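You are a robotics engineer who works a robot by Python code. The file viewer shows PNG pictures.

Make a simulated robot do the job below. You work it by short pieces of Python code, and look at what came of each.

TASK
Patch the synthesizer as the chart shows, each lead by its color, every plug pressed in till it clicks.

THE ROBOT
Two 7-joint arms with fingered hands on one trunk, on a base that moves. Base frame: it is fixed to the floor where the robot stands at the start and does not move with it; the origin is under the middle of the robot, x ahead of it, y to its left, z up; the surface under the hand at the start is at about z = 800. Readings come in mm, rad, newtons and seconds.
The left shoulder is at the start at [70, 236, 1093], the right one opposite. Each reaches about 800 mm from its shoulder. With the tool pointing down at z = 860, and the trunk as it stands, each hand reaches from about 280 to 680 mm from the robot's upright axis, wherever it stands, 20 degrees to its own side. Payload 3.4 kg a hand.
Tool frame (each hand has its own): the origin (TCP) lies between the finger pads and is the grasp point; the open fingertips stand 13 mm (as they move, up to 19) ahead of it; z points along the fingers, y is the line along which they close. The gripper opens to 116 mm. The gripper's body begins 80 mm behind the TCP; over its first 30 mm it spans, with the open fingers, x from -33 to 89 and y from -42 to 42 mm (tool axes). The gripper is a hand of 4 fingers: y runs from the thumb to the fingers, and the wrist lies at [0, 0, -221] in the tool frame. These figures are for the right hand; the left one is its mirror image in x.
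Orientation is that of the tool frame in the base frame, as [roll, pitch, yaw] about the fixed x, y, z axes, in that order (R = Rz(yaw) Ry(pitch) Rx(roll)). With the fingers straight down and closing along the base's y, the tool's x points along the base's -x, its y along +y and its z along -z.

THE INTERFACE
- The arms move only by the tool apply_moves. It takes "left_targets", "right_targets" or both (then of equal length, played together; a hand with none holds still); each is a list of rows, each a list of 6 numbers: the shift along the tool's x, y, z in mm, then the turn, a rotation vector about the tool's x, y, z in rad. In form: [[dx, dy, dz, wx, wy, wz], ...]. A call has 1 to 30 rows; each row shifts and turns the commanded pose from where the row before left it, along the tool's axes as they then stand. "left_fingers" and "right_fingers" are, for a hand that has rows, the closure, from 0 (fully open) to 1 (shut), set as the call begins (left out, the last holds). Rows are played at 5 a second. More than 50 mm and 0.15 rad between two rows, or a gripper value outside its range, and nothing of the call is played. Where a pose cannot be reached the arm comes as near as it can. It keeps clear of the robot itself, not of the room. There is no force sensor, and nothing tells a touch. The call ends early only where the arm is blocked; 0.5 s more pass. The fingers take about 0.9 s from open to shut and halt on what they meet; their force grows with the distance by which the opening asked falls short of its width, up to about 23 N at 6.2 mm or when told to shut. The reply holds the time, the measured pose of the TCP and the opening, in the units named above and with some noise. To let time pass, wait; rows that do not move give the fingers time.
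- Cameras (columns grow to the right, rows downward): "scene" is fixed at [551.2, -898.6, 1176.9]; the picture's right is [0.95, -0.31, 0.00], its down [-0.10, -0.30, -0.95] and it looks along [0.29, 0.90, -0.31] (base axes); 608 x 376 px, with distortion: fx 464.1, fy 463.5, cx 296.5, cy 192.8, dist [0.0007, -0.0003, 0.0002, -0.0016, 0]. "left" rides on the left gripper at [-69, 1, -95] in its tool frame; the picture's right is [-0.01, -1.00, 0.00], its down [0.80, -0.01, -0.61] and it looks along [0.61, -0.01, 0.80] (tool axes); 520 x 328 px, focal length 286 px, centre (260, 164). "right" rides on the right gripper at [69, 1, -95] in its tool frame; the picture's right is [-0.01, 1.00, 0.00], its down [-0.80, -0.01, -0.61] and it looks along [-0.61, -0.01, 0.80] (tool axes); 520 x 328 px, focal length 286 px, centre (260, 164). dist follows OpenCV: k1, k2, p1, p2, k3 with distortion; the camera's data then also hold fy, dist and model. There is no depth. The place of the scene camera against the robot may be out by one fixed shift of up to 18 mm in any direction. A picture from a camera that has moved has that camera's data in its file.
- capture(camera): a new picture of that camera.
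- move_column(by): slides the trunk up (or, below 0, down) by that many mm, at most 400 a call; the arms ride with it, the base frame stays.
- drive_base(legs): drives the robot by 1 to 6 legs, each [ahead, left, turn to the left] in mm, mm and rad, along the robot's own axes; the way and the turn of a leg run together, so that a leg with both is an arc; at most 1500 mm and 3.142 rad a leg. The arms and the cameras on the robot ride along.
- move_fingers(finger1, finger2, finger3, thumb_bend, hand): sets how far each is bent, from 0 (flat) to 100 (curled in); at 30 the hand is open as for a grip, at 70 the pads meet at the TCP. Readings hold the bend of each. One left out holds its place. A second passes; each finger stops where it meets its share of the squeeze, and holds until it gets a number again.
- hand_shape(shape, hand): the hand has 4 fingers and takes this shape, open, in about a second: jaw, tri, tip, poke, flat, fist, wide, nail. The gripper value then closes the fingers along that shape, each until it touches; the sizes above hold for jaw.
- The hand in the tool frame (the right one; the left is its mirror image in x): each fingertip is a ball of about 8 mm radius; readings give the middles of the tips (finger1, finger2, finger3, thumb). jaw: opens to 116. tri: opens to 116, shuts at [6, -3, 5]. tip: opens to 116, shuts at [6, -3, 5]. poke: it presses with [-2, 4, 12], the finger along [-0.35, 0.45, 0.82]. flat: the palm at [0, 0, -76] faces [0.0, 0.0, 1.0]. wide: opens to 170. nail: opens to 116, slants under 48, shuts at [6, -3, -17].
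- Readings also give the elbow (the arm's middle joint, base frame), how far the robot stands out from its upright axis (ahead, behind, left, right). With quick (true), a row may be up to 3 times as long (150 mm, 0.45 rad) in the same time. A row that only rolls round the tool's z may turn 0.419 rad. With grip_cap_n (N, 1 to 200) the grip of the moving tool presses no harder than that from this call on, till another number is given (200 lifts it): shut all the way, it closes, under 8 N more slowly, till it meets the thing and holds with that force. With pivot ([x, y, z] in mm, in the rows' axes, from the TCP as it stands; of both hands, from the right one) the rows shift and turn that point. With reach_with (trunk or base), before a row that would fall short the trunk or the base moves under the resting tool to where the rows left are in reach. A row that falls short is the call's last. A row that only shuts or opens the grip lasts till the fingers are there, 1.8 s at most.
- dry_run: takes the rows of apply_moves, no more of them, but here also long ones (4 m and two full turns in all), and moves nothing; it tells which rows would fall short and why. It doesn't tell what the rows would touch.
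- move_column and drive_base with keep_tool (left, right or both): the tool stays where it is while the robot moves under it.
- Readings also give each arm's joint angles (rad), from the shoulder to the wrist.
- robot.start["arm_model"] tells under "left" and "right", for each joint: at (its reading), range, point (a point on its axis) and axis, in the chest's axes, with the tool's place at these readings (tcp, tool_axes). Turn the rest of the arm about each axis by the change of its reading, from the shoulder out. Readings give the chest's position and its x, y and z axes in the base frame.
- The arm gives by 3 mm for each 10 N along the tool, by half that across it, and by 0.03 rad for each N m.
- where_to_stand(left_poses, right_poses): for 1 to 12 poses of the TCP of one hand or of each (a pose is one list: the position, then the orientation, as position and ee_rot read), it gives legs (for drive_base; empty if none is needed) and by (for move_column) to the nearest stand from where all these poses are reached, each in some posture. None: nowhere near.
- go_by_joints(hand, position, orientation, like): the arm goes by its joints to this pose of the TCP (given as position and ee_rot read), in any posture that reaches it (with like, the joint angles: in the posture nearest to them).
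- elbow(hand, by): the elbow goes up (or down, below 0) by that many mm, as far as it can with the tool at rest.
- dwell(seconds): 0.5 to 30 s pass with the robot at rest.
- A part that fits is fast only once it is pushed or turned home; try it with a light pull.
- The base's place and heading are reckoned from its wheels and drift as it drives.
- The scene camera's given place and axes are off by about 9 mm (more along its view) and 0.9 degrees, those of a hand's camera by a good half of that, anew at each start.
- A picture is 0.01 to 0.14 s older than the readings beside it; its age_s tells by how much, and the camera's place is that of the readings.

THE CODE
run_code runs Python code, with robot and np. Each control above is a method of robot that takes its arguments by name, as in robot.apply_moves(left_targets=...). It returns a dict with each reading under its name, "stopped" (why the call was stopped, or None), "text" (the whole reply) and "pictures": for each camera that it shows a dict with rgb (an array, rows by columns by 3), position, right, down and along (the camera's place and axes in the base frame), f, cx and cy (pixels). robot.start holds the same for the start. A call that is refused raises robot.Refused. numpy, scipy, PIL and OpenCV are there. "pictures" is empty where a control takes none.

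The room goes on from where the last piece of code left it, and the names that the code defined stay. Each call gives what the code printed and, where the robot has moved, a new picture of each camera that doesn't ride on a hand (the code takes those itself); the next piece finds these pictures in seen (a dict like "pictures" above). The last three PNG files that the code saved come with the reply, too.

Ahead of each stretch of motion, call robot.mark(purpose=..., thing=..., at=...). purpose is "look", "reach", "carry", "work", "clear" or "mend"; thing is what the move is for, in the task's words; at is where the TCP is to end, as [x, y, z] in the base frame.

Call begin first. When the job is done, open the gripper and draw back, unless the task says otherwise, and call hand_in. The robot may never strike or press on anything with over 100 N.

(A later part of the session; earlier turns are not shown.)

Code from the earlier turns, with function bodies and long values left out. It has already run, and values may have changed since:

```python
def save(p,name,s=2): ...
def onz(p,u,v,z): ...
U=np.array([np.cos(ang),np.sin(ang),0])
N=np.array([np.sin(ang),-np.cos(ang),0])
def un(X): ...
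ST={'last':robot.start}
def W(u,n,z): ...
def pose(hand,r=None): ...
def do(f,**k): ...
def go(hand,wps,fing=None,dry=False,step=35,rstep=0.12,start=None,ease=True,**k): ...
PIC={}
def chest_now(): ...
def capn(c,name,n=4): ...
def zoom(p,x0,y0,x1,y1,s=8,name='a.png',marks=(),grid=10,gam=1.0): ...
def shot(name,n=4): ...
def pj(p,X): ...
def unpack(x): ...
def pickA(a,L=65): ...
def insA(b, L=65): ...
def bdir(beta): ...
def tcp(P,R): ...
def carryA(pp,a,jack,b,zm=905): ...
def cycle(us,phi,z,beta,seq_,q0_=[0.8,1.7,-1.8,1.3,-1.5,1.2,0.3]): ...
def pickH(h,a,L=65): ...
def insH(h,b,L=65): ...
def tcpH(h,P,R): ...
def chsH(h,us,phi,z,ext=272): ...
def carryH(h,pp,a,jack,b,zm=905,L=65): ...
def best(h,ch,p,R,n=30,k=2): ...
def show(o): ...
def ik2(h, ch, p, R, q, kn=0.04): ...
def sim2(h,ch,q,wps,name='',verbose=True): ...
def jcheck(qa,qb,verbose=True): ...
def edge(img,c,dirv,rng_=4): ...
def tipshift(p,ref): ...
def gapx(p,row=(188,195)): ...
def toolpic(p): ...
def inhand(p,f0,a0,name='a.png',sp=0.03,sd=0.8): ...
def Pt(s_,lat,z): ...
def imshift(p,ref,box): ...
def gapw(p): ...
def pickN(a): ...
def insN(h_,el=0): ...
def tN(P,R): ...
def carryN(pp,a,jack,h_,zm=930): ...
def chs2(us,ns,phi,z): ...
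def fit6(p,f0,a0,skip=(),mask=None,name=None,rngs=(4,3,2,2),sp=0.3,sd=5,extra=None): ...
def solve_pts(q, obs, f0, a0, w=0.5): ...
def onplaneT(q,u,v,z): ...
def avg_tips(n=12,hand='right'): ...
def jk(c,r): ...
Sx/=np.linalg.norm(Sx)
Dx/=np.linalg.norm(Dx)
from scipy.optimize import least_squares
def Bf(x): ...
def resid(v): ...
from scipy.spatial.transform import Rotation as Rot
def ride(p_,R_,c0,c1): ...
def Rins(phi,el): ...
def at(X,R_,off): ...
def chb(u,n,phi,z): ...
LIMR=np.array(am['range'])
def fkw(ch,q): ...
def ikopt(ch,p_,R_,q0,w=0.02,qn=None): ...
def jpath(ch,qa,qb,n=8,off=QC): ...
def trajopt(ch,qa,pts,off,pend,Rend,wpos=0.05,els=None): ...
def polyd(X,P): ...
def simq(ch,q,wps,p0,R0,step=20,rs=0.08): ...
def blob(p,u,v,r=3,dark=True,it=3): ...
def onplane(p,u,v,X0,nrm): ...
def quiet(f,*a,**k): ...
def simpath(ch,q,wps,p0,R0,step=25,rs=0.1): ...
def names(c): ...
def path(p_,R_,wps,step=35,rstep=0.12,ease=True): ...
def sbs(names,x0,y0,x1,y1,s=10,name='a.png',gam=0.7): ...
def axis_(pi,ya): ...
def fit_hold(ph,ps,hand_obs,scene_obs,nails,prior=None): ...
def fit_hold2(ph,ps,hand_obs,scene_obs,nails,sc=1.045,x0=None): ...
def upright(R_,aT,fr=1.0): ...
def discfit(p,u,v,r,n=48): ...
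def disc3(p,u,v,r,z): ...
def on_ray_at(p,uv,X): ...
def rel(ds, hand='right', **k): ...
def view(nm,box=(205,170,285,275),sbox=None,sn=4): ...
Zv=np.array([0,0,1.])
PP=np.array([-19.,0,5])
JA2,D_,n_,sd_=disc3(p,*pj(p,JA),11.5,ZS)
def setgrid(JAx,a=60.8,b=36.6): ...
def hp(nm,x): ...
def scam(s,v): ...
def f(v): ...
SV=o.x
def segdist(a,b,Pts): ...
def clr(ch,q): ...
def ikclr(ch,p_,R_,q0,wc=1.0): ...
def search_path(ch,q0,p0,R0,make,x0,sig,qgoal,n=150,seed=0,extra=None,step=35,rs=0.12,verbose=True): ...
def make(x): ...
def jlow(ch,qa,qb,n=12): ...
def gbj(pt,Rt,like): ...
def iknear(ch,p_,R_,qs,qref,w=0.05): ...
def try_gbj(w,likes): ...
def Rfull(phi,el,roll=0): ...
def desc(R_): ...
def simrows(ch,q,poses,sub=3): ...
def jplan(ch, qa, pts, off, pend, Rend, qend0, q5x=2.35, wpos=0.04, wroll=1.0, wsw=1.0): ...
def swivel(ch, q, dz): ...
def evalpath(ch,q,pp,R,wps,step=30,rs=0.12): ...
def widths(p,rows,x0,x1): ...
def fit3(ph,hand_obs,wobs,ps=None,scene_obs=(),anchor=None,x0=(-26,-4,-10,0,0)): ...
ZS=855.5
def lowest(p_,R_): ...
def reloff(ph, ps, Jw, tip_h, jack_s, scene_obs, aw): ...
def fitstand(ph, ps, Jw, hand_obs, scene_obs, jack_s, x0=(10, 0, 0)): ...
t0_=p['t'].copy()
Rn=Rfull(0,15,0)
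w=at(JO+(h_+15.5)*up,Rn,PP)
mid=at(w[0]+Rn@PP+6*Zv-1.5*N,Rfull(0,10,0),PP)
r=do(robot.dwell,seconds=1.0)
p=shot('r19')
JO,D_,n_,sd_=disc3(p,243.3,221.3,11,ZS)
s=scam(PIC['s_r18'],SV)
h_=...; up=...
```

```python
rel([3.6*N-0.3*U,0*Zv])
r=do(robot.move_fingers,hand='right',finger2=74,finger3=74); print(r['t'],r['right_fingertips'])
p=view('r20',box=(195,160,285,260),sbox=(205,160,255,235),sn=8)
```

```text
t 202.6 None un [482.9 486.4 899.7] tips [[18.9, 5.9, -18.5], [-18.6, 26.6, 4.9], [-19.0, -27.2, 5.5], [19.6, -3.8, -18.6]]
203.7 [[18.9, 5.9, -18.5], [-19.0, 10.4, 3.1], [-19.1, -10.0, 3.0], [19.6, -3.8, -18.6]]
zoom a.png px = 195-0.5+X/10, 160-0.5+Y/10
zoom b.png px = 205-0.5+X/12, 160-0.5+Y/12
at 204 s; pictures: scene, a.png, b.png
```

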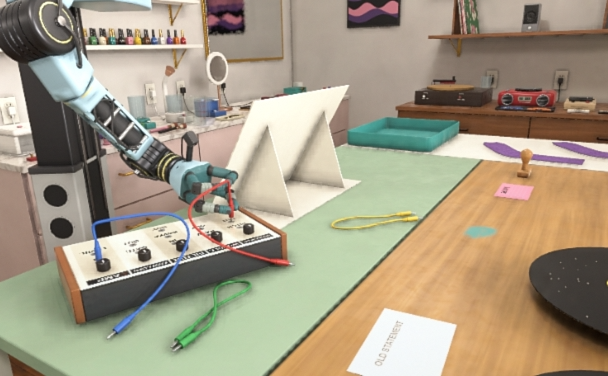

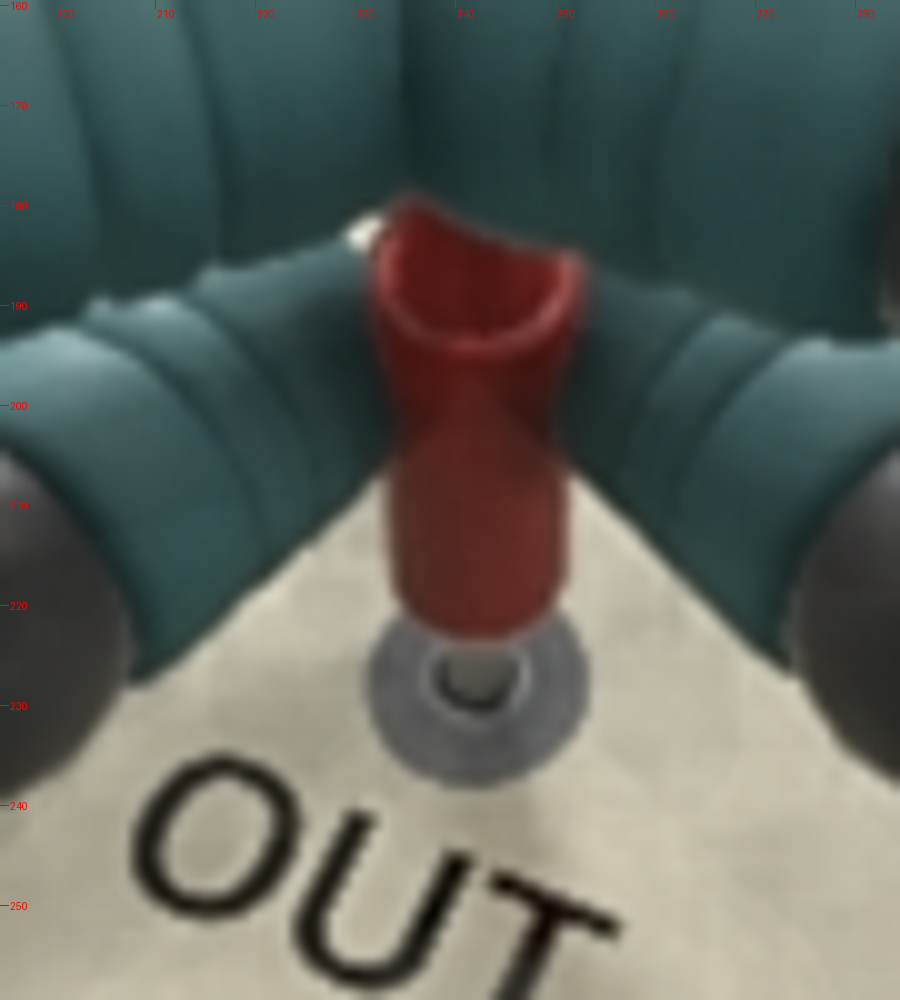

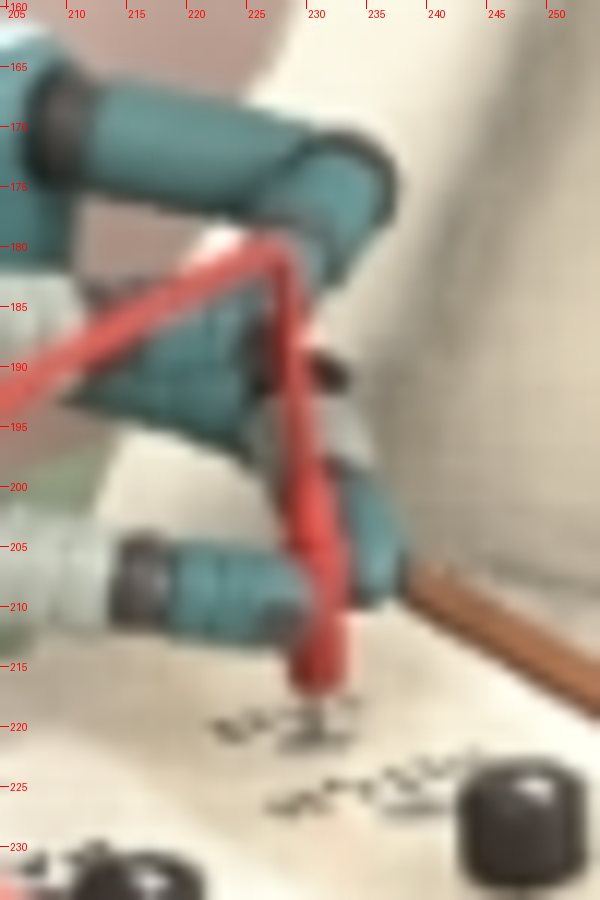

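```python
JO,D_,n_,sd_=disc3(p,242.2,228,11,ZS); print(un(JO).round(1),n_,sd_); s=scam(PIC['s_r20'],SV)
h_,up=fitstand(p,s,JO,[(0,(242.2,186.8),0.5),(24,(242.3,216.6),0.4)],[(24,(230.9,216.4),0.4),(0,(230.8,204),1.0)],(230.6,221.2))
Pw=p['t']+p['R']@np.array([-19,0.2,3.0]); hp_=(Pw-JO)[2]; ax=JO+up*hp_; print('pinch',un(Pw-JO).round(1),'axis there',un(ax-JO).round(1))
corr=-(ax-JO)*np.array([1,1,0]); t0_=p['t'].copy()
robot.mark(purpose='work',thing='red plug pressed home in OSCILLATOR OUT',at=list(np.round(p['t']+corr-h_*Zv,1)))
rel([corr*0.8-0.7*Zv,corr*0.2-2.5*Zv,-3*Zv,-3*Zv,-(h_+2.5-9.2)*Zv,0*Zv])
p=view('r21',box=(195,160,285,260),sbox=(205,160,255,235),sn=10); print(un(p['t']-t0_).round(1))
```

```text
[483.9 480.1 855.5] 38 0.3020996738291148
res [-0.  -0.2 -0.2  0.3 -0.8 -0.4 -0.3  0.5] gap 10.4 lean u -2.7 n 6.9 deg sd [0.45 0.01 0.01]
  L -12 tool [ 1.   1.7 -0.3]
  L -6 tool [-4.9  1.4  0.5]
  L 0 tool [-10.9   1.1   1.3]
  L 24 tool [-34.6  -0.    4.7]
pinch [-0.7  3.6 25.8] axis there [-1.2  3.1 25.6]
t 205.1 None un [484.8 483.7 889.3] tips [[18.9, 5.9, -18.5], [-18.5, 9.2, 2.9], [-18.6, -6.8, 2.2], [19.6, -3.8, -18.6]]
zoom a.png px = 195-0.5+X/10, 160-0.5+Y/10
zoom b.png px = 205-0.5+X/12, 160-0.5+Y/12
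[  1.3  -2.8 -11.1]
at 205 s; pictures: scene, a.png, b.png
```

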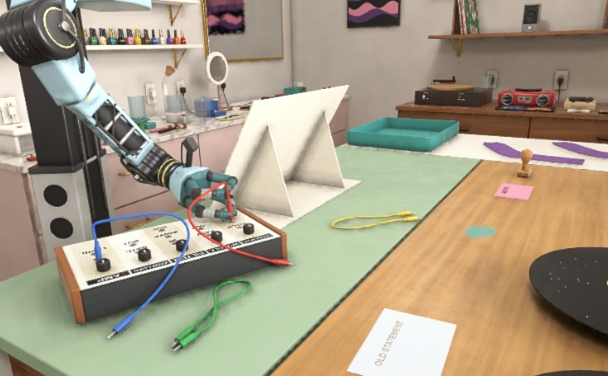

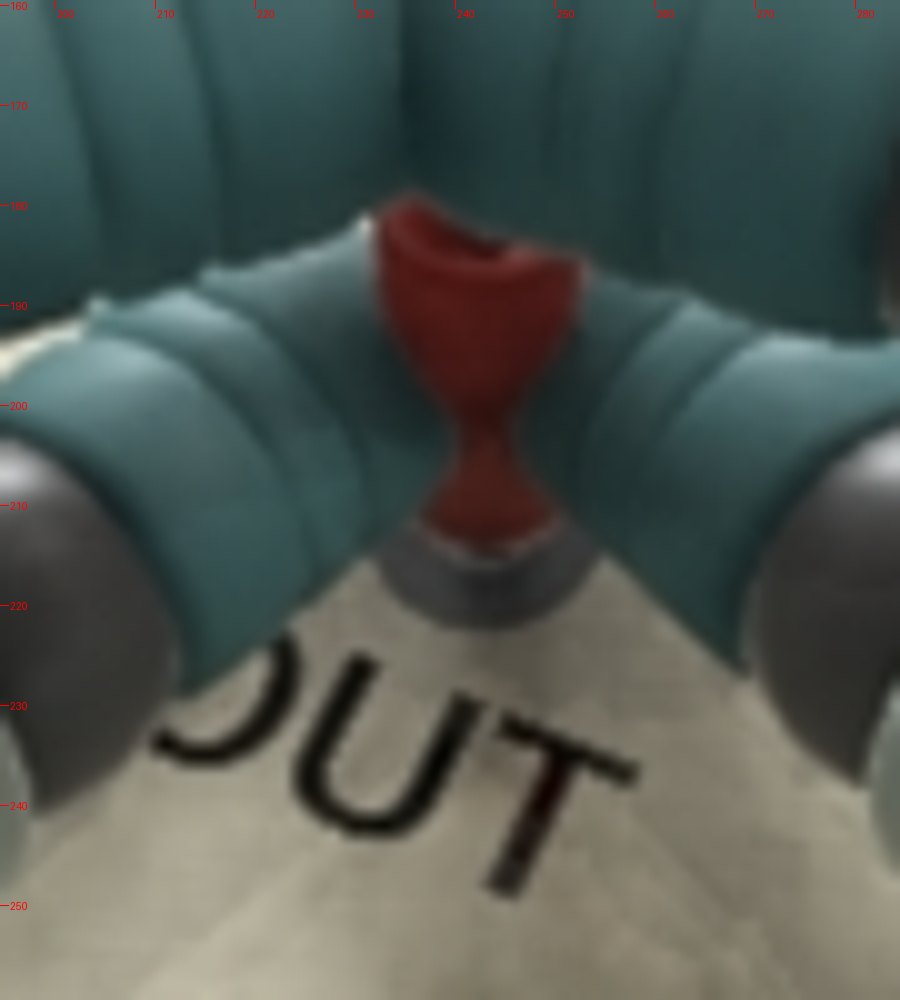

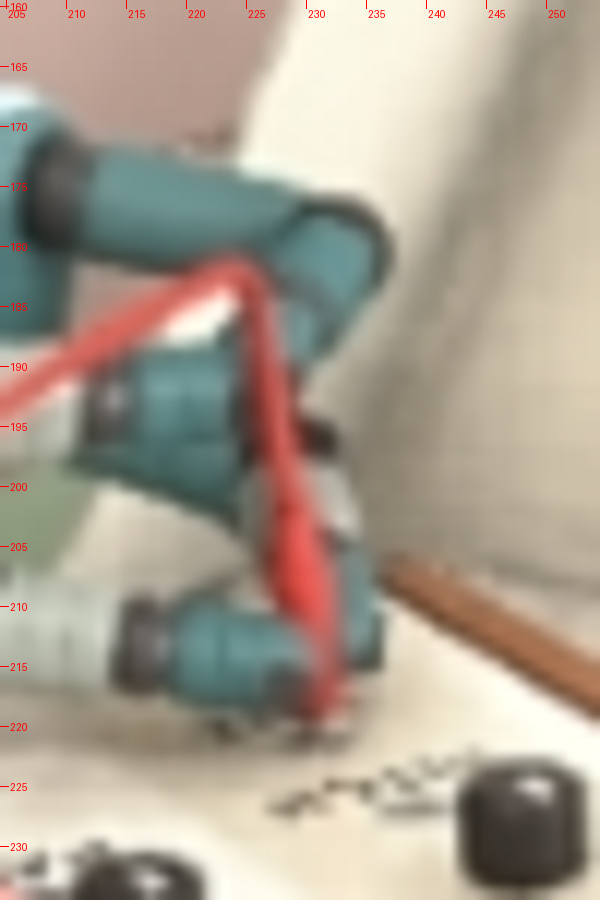

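```python
JO2,D_,n_,sd_=disc3(p,243,211.3,11.5,ZS); print(un(JO2).round(1),D_,n_,sd_); s=scam(PIC['s_r21'],SV)
sbs(['s_r20','s_r21'],218,175,242,228,s=19,name='b.png',gam=1.0)
sbs(['r20','r21'],222,172,264,245,s=12,name='a.png',gam=0.5)
for nm in ('r19','r20','r21'):
    pq=PIC[nm]; print(nm,desc(pq['R']).round(1),un(pq['t']).round(1))
```

```text
[484.3 481.  855.5] 12.102789954689525 19 0.05678623832343296
r19 [-0.1 14.9 -0.2] [484.2 482.  900.9]
r20 [-0.2 14.9 -0.1] [483.5 485.7 900.4]
r21 [-0.  14.8 -0. ] [484.8 483.  889.4]
at 205 s; pictures: b.png, a.png
```

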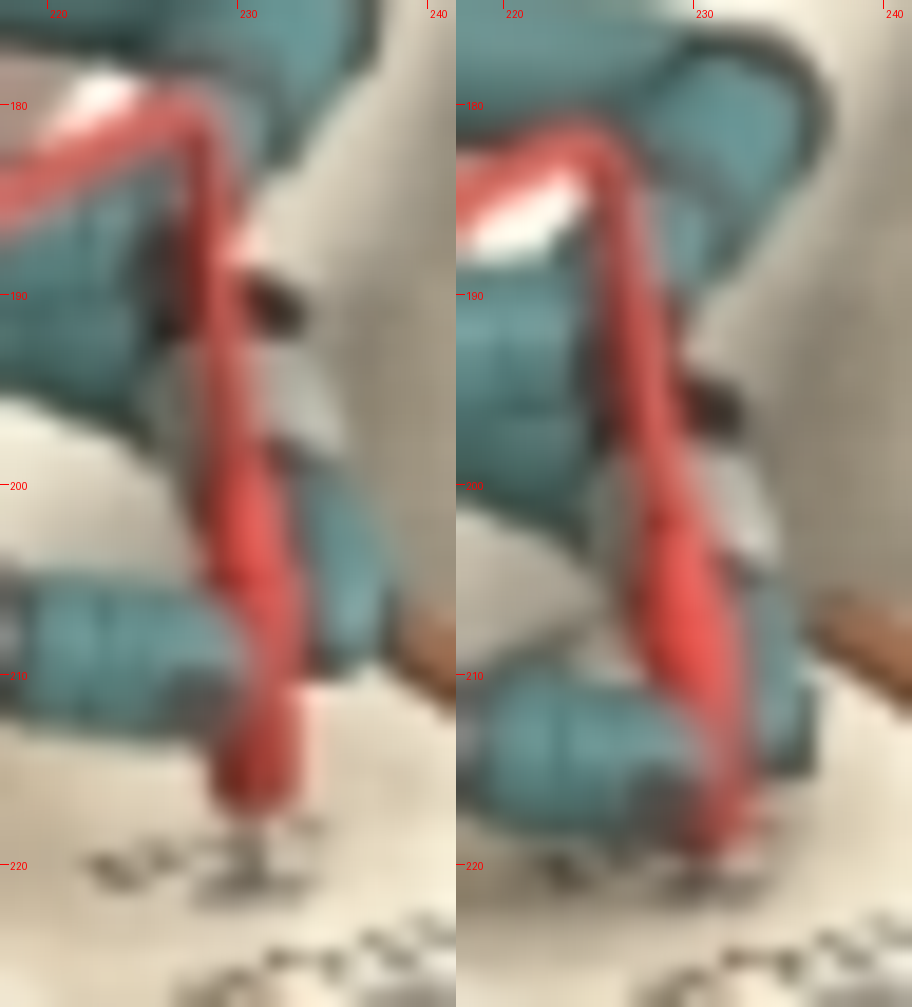

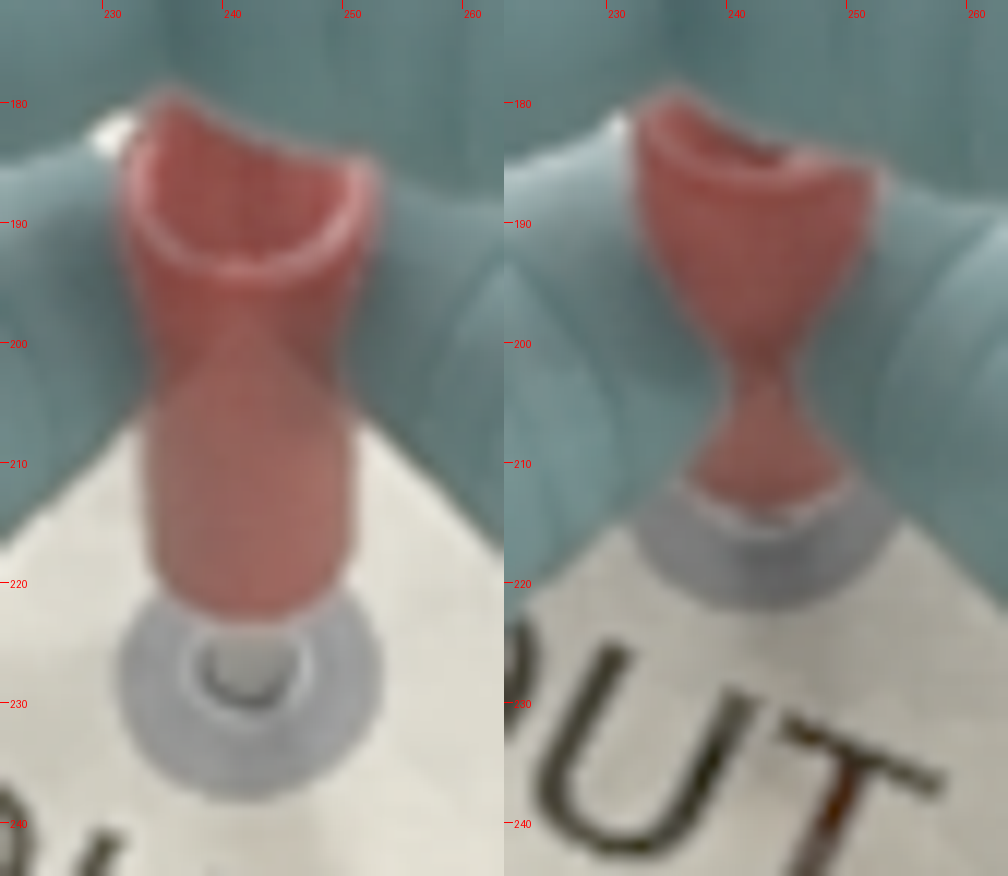

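```python
h_,up=fitstand(p,s,JO2,[(0,(242.3,179.0),0.6),(24,(243.2,207.7),0.5)],[(24,(230.9,218.6),0.5),(-10.3,(228.6,201.7),0.7)],(230.6,221.2))
print('pinch',un(p['t']+p['R']@np.array([-18.6,1.2,2.6])-JO2).round(1))
pq=PIC['r20']; sq=scam(PIC['s_r20'],SV)
h0,up0=fitstand(pq,sq,JO,[(0,(242.2,186.8),0.5),(24,(242.3,216.6),0.4)],[(24,(230.9,216.4),0.4),(-10.3,(230.2,198),0.7)],(230.6,221.2))
pq=PIC['c15']; sq=scam(PIC['s_c15'],SV); Jb,_,_,_=disc3(PIC['c12'],*pj(PIC['c12'],JA2),11.5,854)
print('blue at home'); fitstand(pq,sq,onz(pq,242.5,203.8,854),[(0,(236.8,186.5),0.5),(24,(242.3,204),0.5)],[(0,(96.7,246),0.5)],(98.7,261),x0=(0,0,0))
```

```text
res [ 0.1  0.3 -0.2 -0.7 -0.9  0.7  0.8  0.1] gap 4.6 lean u -2.0 n 1.6 deg sd [0.45 0.01 0.02]
  L -12 tool [ 6.2  1.9 -2.5]
  L -6 tool [ 0.4  1.7 -1.2]
  L 0 tool [-5.4  1.5  0.2]
  L 24 tool [-28.8   0.6   5.7]
pinch [-0.7 -0.3 15.2]
res [-0.1  0.1 -0.2 -0.1 -0.9 -0.9  0.1  1.7] gap 10.7 lean u -2.7 n 6.3 deg sd [0.42 0.01 0.01]
  L -12 tool [ 1.3  1.7 -0.9]
  L -6 tool [-4.7  1.4  0. ]
  L 0 tool [-10.6   1.1   0.9]
  L 24 tool [-34.3   0.    4.5]
blue at home
res [-0.3  0.   0.3 -0.7 -0.8  0.8] gap 0.2 lean u 0.8 n -0.8 deg sd [0.52 0.01 0.01]
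  L -12 tool [ 2.8 -1.7 -7.1]
  L -6 tool [-2.5 -1.4 -4.4]
  L 0 tool [-7.9 -1.  -1.8]
  L 24 tool [-29.4   0.2   8.9]
at 205 s; pictures: none, as the robot has not moved
```

```python
robot.mark(purpose='mend',thing='red plug pressed home in OSCILLATOR OUT',at=list(np.round(p['t']+10*Zv,1)))
r=do(robot.move_fingers,hand='right',finger2=63,finger3=63); print(r['t'],r['right_fingertips'],un(np.array(r['right_position'])).round(1))
p=view('r22',box=(195,160,285,260),sbox=(205,160,255,235),sn=10); print(un(p['t']-PIC['r21']['t']).round(1))
```

```text
206.4 [[18.9, 5.9, -18.5], [-18.8, 18.2, 3.6], [-18.9, -17.4, 5.2], [19.6, -3.8, -18.6]] [484.2 483.4 887.4]
zoom a.png px = 195-0.5+X/10, 160-0.5+Y/10
zoom b.png px = 205-0.5+X/12, 160-0.5+Y/12
[-0.1 -0.  -1.5]
at 206 s; pictures: scene, a.png, b.png
```

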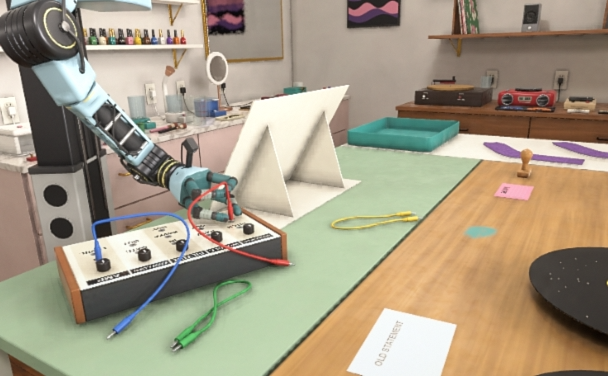

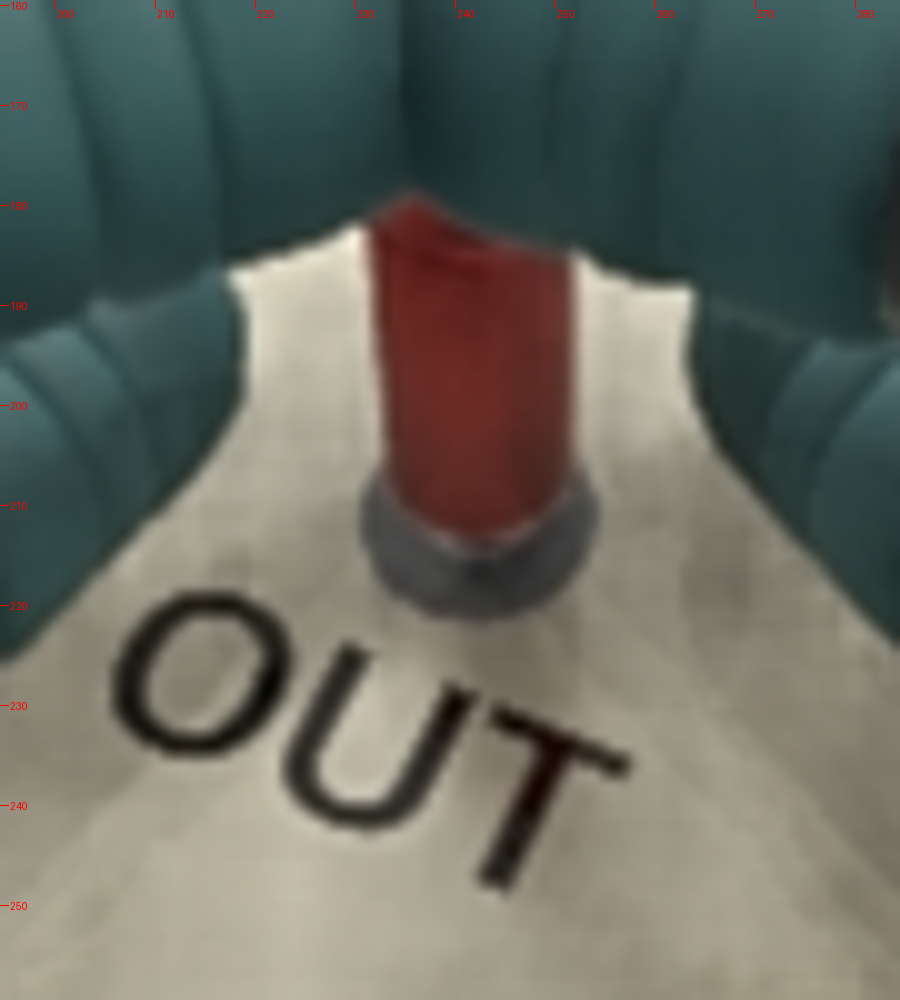

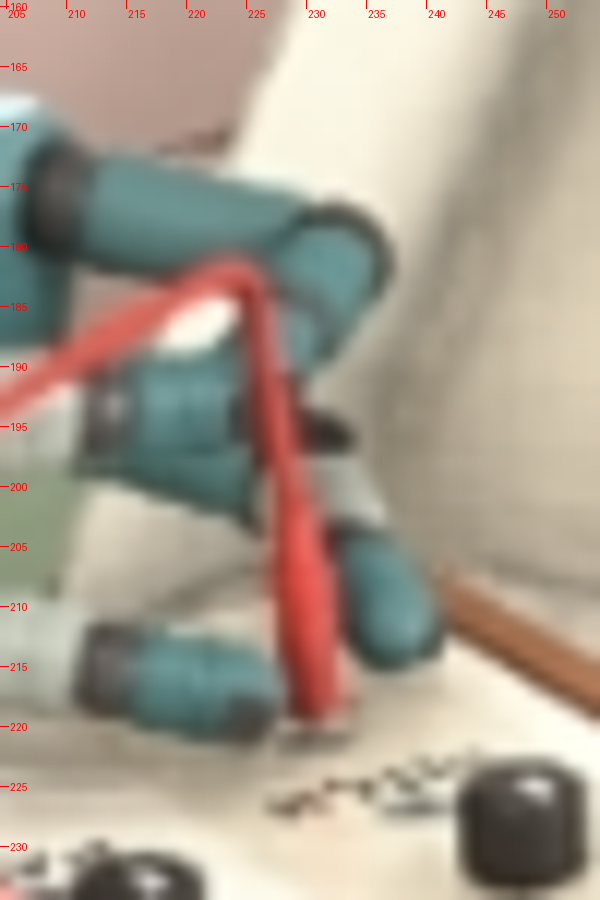

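```python
JO,D_,n_,sd_=disc3(p,242.3,210.6,11.6,ZS); print(un(JO).round(1),D_,n_,sd_); s=scam(PIC['s_r22'],SV)
h_,up=fitstand(p,s,JO,[(0,(241.6,177.3),0.8),(24,(242.6,206.7),0.5)],[(24,(230.7,218.6),0.4),(-10.3,(228.7,201.5),0.7)],(230.6,221.2))
PJ=np.array([-19,0.2,3.3])
tgt=JO+(h_+26.5)*(0.6*up+0.4*Zv); d=tgt-(p['t']+p['R']@PJ); print(un(d).round(1))
rel([d/2,d/2,0*Zv])
r=do(robot.move_fingers,hand='right',finger2=76,finger3=76); print(r['t'],r['right_fingertips'])
p=view('r23',box=(195,160,285,260),sbox=(205,160,255,235),sn=10)
```

```text
[484.6 480.6 855.5] 11.96965480852814 34 0.2909723637683114
res [ 0.2  0.4 -0.8 -0.8 -0.7  0.7  0.6  0.3] gap 4.7 lean u -2.4 n 1.7 deg sd [0.42 0.01 0.02]
  L -12 tool [ 7.8  1.8 -3.3]
  L -6 tool [ 1.9  1.6 -1.9]
  L 0 tool [-3.9  1.3 -0.5]
  L 24 tool [-27.2   0.3   4.9]
[-0.7 -0.1 18.1]
t 207.4 None un [483.5 484.1 906.1] tips [[18.9, 5.9, -18.5], [-18.8, 18.2, 3.6], [-18.9, -17.4, 5.2], [19.6, -3.8, -18.6]]
208.2 [[18.9, 5.9, -18.5], [-18.7, 9.8, 3.1], [-19.2, -8.7, 3.7], [19.6, -3.8, -18.6]]
zoom a.png px = 195-0.5+X/10, 160-0.5+Y/10
zoom b.png px = 205-0.5+X/12, 160-0.5+Y/12
at 208 s; pictures: scene, a.png, b.png
```

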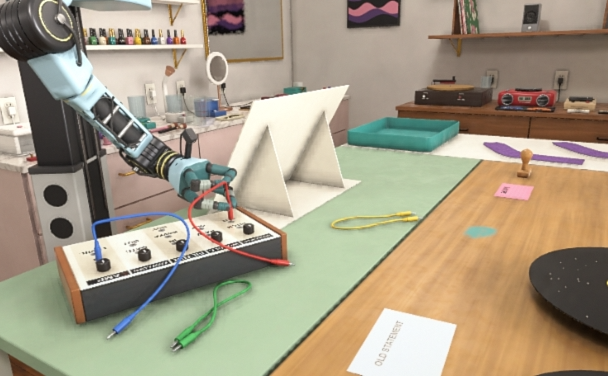

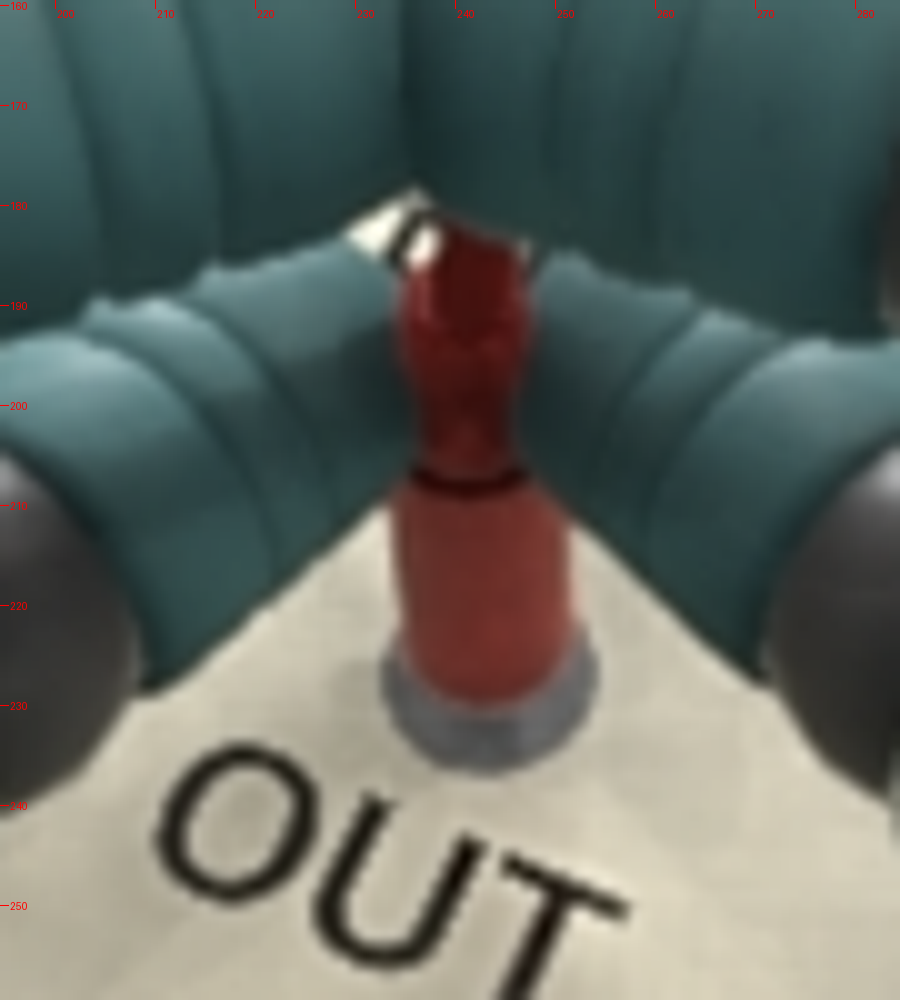

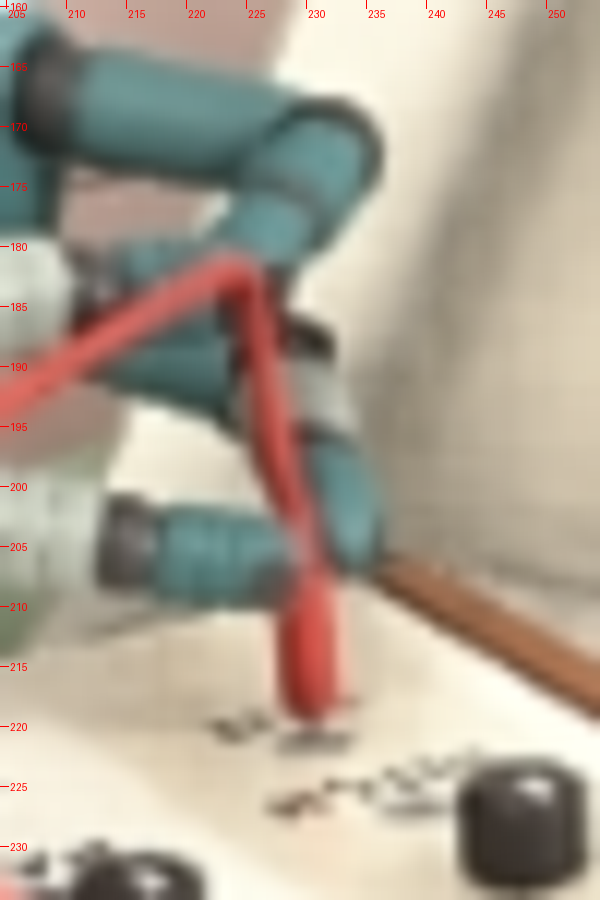

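```python
t0_=p['t'].copy()
rel([0.7*U-0.3*N-2.5*Zv,0.3*U-0.1*N-3*Zv,-2.7*Zv,0*Zv])
p=view('r24',box=(195,160,285,260),sbox=(205,160,255,235),sn=10); print(un(p['t']-t0_).round(1))
```

```text
t 209.4 None un [485.2 484.  899.7] tips [[18.9, 5.9, -18.5], [-18.7, 9.8, 3.1], [-18.7, -8.2, 2.5], [19.6, -3.8, -18.6]]
zoom a.png px = 195-0.5+X/10, 160-0.5+Y/10
zoom b.png px = 205-0.5+X/12, 160-0.5+Y/12
[ 1.1 -1.3 -6.3]
at 209 s; pictures: scene, a.png, b.png
```

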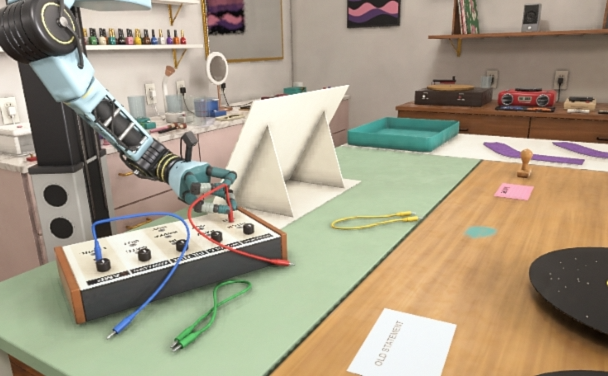

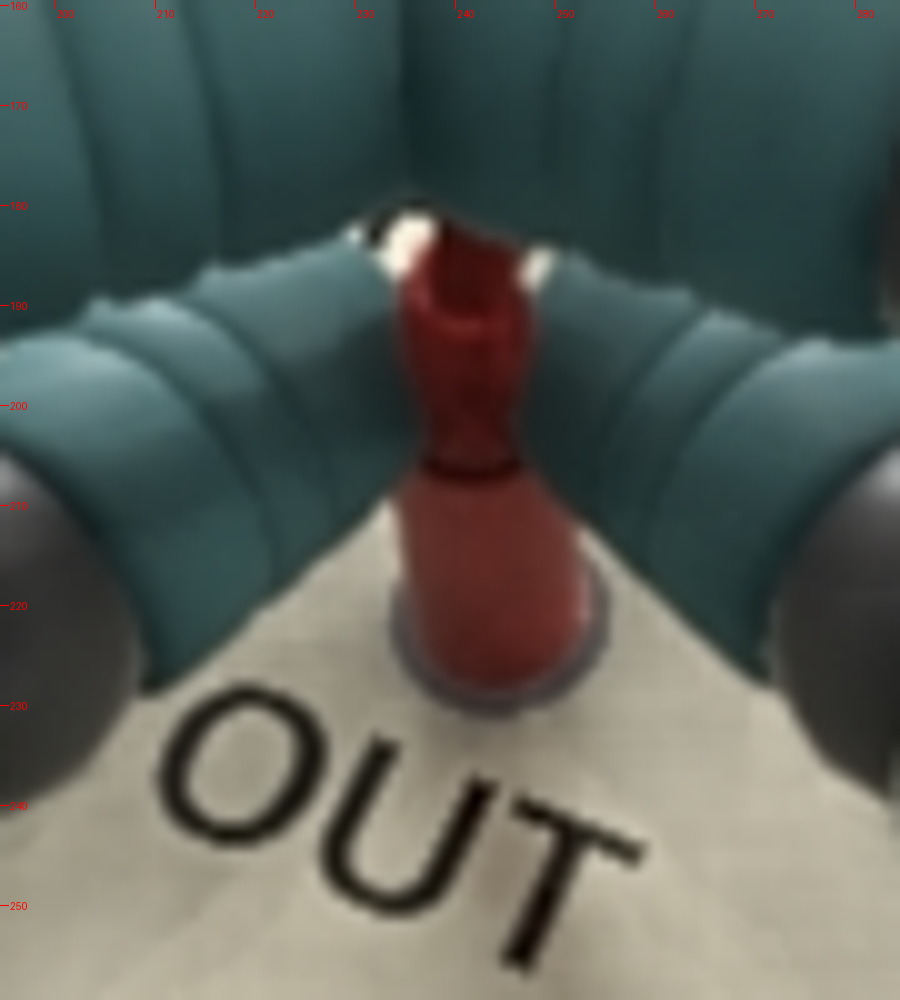

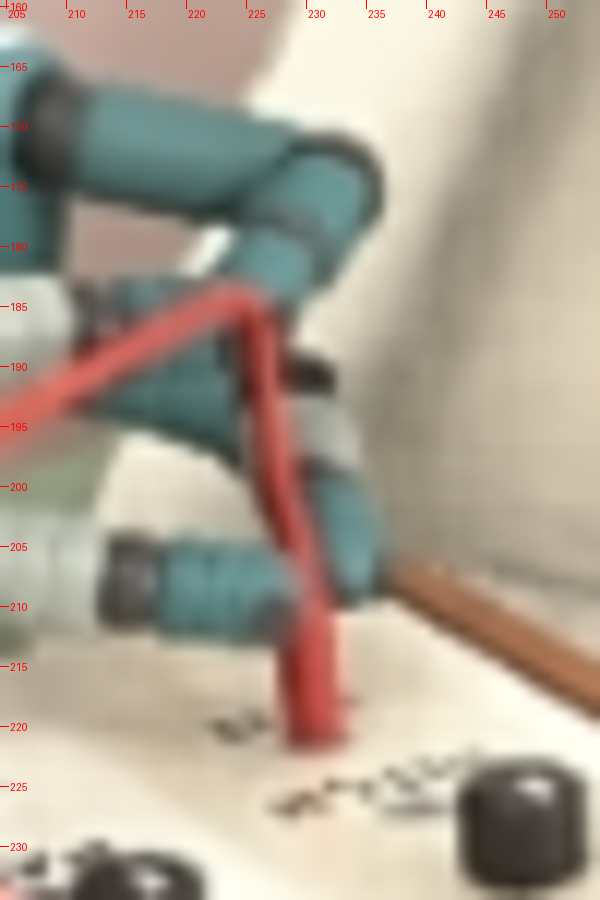

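```python
robot.mark(purpose='work',thing='light pull on the red plug in OSCILLATOR OUT',at=list(np.round(p['t']+2*Zv,1)))
rel([2*Zv,2*Zv,0*Zv])
p=shot('r25'); capn('scene','s_r25',10); print(un(p['t']-PIC['r24']['t']).round(1))
sbs(['r24','r25'],222,180,264,245,s=12,name='a.png',gam=0.6); sbs(['s_r24','s_r25'],218,175,242,228,s=16,name='b.png',gam=1.0)
```

```text
t 210.2 None un [484.3 483.4 901.8] tips [[18.9, 5.9, -18.5], [-18.7, 9.8, 3.1], [-18.7, -8.2, 2.5], [19.6, -3.8, -18.6]]
[-0.4  0.6  1.9]
at 210 s; pictures: scene, a.png, b.png
```

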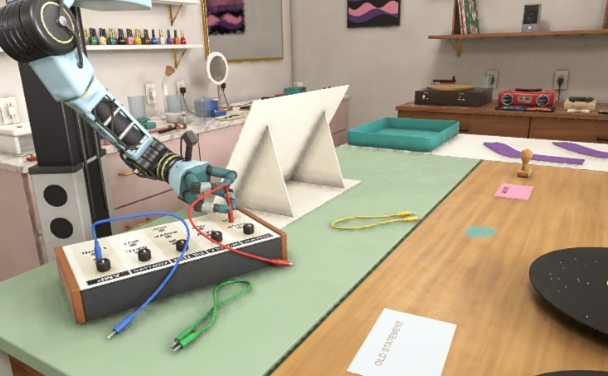

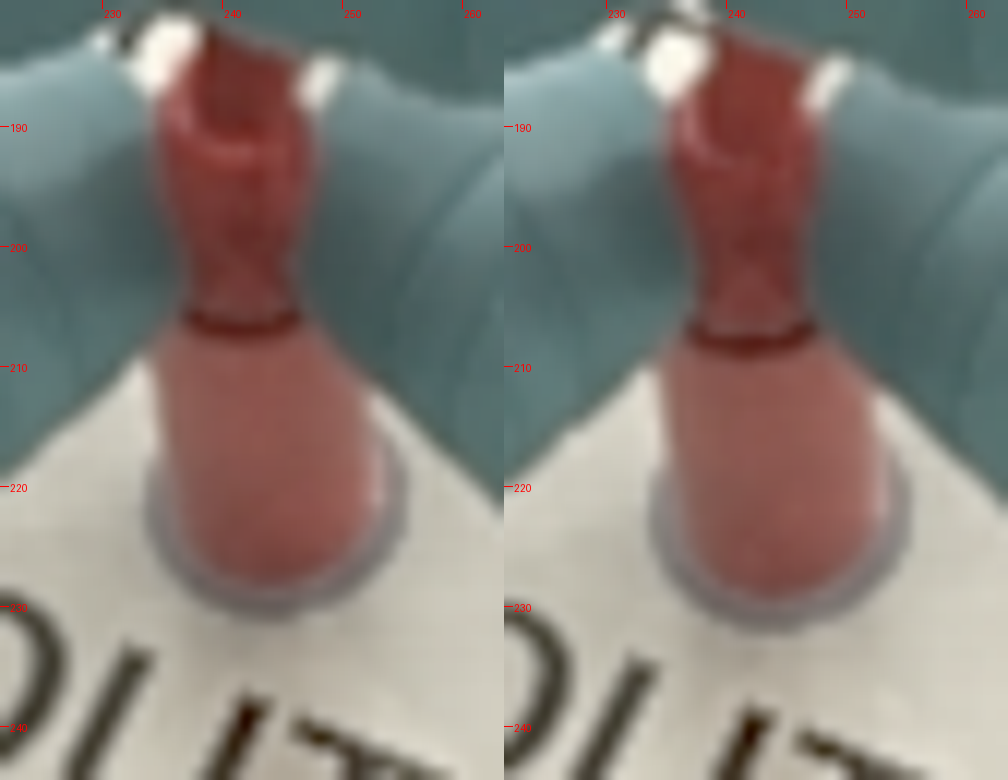

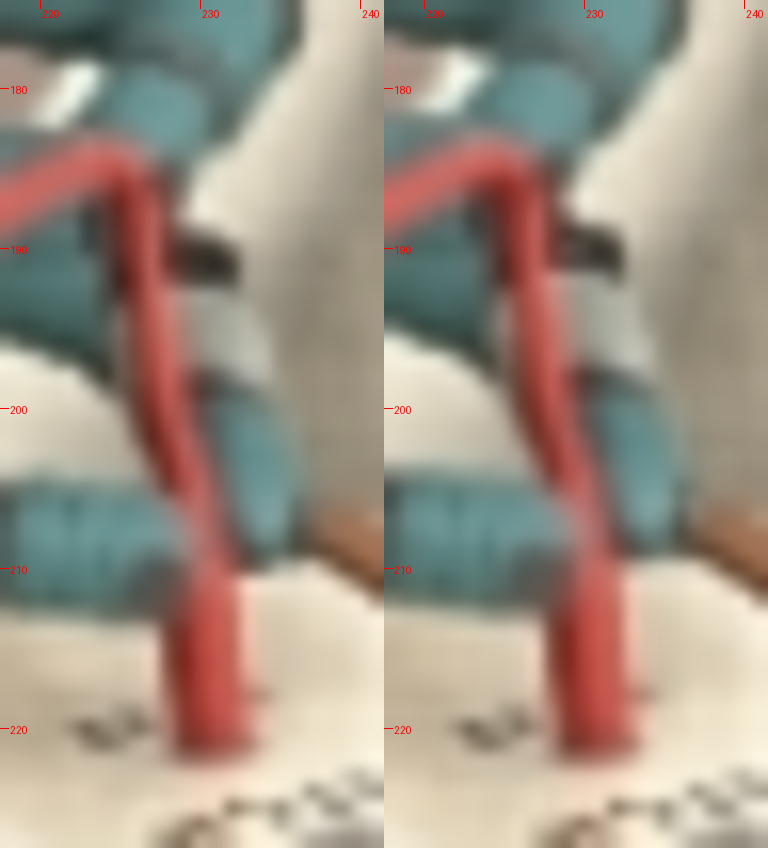

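```python
s=scam(PIC['s_r25'],SV); zoom(s,170,170,310,300,s=8,name='a.png',grid=10); save(PIC['r25'],'b.png')
for nm,uv,z in [('tip',(293.5,264),801),('front',(288,263),803.5),('rel',(272,260.5),805),('rel',(272,260.5),812)]: print(nm,un(onz(s,*uv,z)).round())
```

```text
zoom a.png px = 170-0.5+X/8, 170-0.5+Y/8
tip [482. 621. 801.]
front [476. 614. 804.]
rel [468. 586. 805.]
rel [456. 594. 812.]
at 210 s; pictures: a.png, b.png
```

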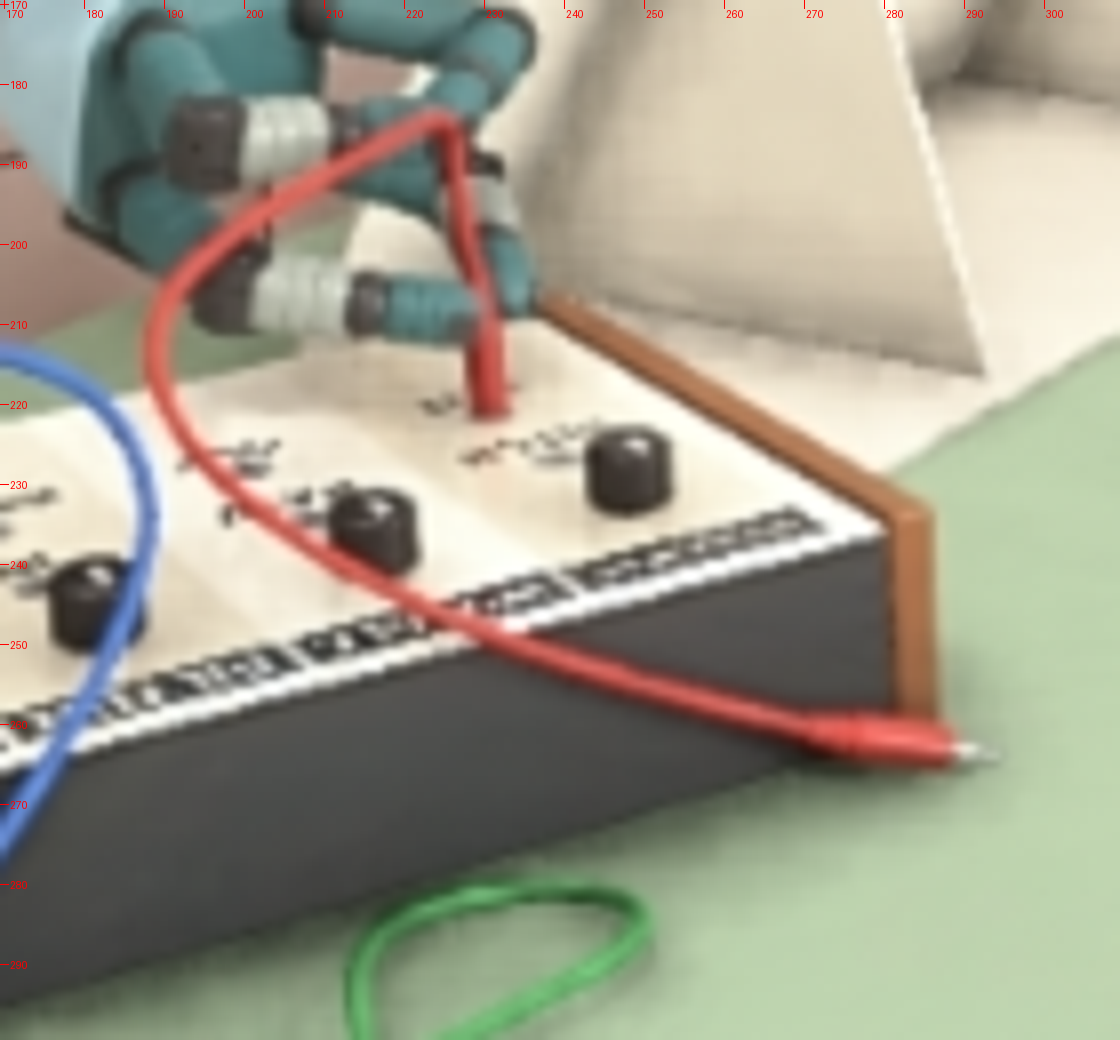

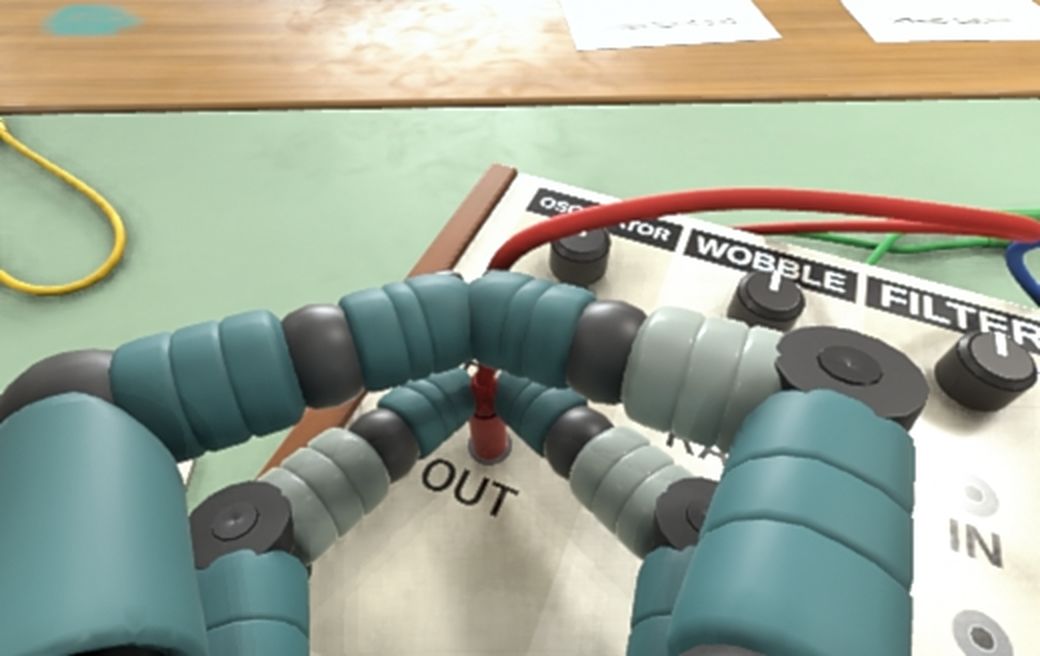

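```python
ch=chest_now(); q=np.array(ST['last']['right_joint angles']); pp,R=pose('right')
JK,KN=setgrid(JO-4*60.8*Sx+36.6*Dx)
wH=(W(450,615,965),Rins(245,90))
qH,e,m=iknear(ch,*wH,np.array([0.6,0.9,-1.5,1.2,-1.4,0.6,1.2]),np.array([0.4,0.9,-1.3,1.2,-1.4,0.6,1.2])); print(qH.round(2),e,m)
back=[(pp-14*N+6*Zv,R),(pp-30*N+45*Zv-10*U,Rins(5,22))]
poses,Qs,e,m,dq=evalpath(ch,q,pp,R,back); qb=Qs[-1]; print(qb.round(2))
def jplan2(ch,qa,pts,off,pend,Rend,qend0,wpos=0.04,q6min=0.55):
    n=len(pts)+1
    x0=np.array([qa+(qend0-qa)*(i+1)/n for i in range(n)])
    def f(x):
        Qs=np.vstack([qa,x.reshape(n,7)])
        e=[(np.diff(Qs,axis=0)*np.array([2,2,2,1,1,1,1])).ravel(), np.diff(Qs,2,axis=0).ravel()]
        for i in range(n-1):
            a,b,_=fkw(ch,Qs[i+1]); e.append((a+b@off-pts[i])*wpos); e.append([5*max(0,q6min-Qs[i+1][5])])
        a,b,_=fkw(ch,Qs[-1]); e.append((a-pend)); e.append(Rot.from_matrix(b@Rend.T).as_rotvec()*200)
        m=np.minimum(Qs-LIMR[:,0],LIMR[:,1]-Qs); e.append((0.5*np.exp(-3*m)).ravel())
        return np.concatenate(e)
    o=least_squares(f,x0.ravel(),max_nfev=30); return o.x.reshape(n,7)
pts=[W(470,470,990),W(470,500,1010),W(470,535,1015),W(465,570,1005),W(458,595,988)]
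Qp=jplan2(ch,qb,pts,np.zeros(3),*wH,qH)
wps=back+[fkw(ch,x)[:2] for x in Qp[:-1]]+[wH]
for x in Qp: a_,b_,_=fkw(ch,x); print(x.round(2),un(a_).round(),desc(b_).round(),clr(ch,x).round())
poses,Qs,e,m,dq=evalpath(ch,q,pp,R,wps,step=40,rs=0.145); print(len(poses),e,m.min(),dq); print(Qs[::2].round(2))
```

```text
[ 0.76  1.18 -1.24  1.32 -1.76  1.08  1.17] 0.0009088048932257718 0.9257028781595877
[-0.19  0.99 -1.14  1.83  2.17  1.41  0.72]
[-0.2   1.11 -1.21  1.56  1.49  1.38  0.79] [471. 471. 989.] [ 34.   1. -20.] [440. 273. 127.]
[-0.07  1.23 -1.17  1.27  0.86  1.29  0.86] [ 471.  500. 1010.] [ 67.   1. -50.] [444. 325. 133.]
[ 0.13  1.29 -1.08  1.11  0.22  1.19  0.94] [ 470.  535. 1015.] [ 89.  16. -73.] [442. 340. 148.]
[ 0.34  1.29 -1.01  1.08 -0.44  1.11  1.01] [ 465.  570. 1005.] [101.  38. -91.] [437. 339. 174.]
[ 0.51  1.24 -0.97  1.16 -1.13  1.09  1.08] [458. 595. 988.] [ 111.   62. -108.] [426. 311. 201.]
[ 0.59  1.15 -1.01  1.32 -1.84  1.14  1.16] [450. 615. 965.] [ 29.  90. 144.] [403. 244. 208.]
31 2.6667434047511004e-05 0.5571858811211508 0.30830233985902433
[[-0.12  0.77 -1.14  1.53  2.09  1.45  0.79]
 [-0.19  1.02 -1.18  1.79  2.05  1.41  0.72]
 [-0.17  1.06 -1.24  1.7   1.8   1.4   0.75]
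 [-0.14  1.11 -1.29  1.58  1.57  1.4   0.78]
 [-0.09  1.16 -1.32  1.47  1.36  1.38  0.79]
 [-0.01  1.21 -1.35  1.36  1.14  1.34  0.81]
 [ 0.08  1.25 -1.37  1.26  0.9   1.32  0.83]
 [ 0.2   1.28 -1.38  1.18  0.66  1.26  0.85]
 [ 0.33  1.3  -1.39  1.12  0.39  1.21  0.87]
 [ 0.47  1.31 -1.4   1.08  0.11  1.16  0.89]
 [ 0.61  1.32 -1.42  1.08 -0.19  1.1   0.92]
 [ 0.74  1.31 -1.45  1.09 -0.49  1.05  0.95]
 [ 0.85  1.29 -1.49  1.14 -0.79  1.01  0.99]
 [ 0.94  1.26 -1.54  1.2  -1.1   0.99  1.05]
 [ 1.02  1.23 -1.6   1.27 -1.4   0.98  1.13]
 [ 1.05  1.19 -1.65  1.32 -1.62  0.98  1.19]]
at 210 s; pictures: none, as the robot has not moved
```

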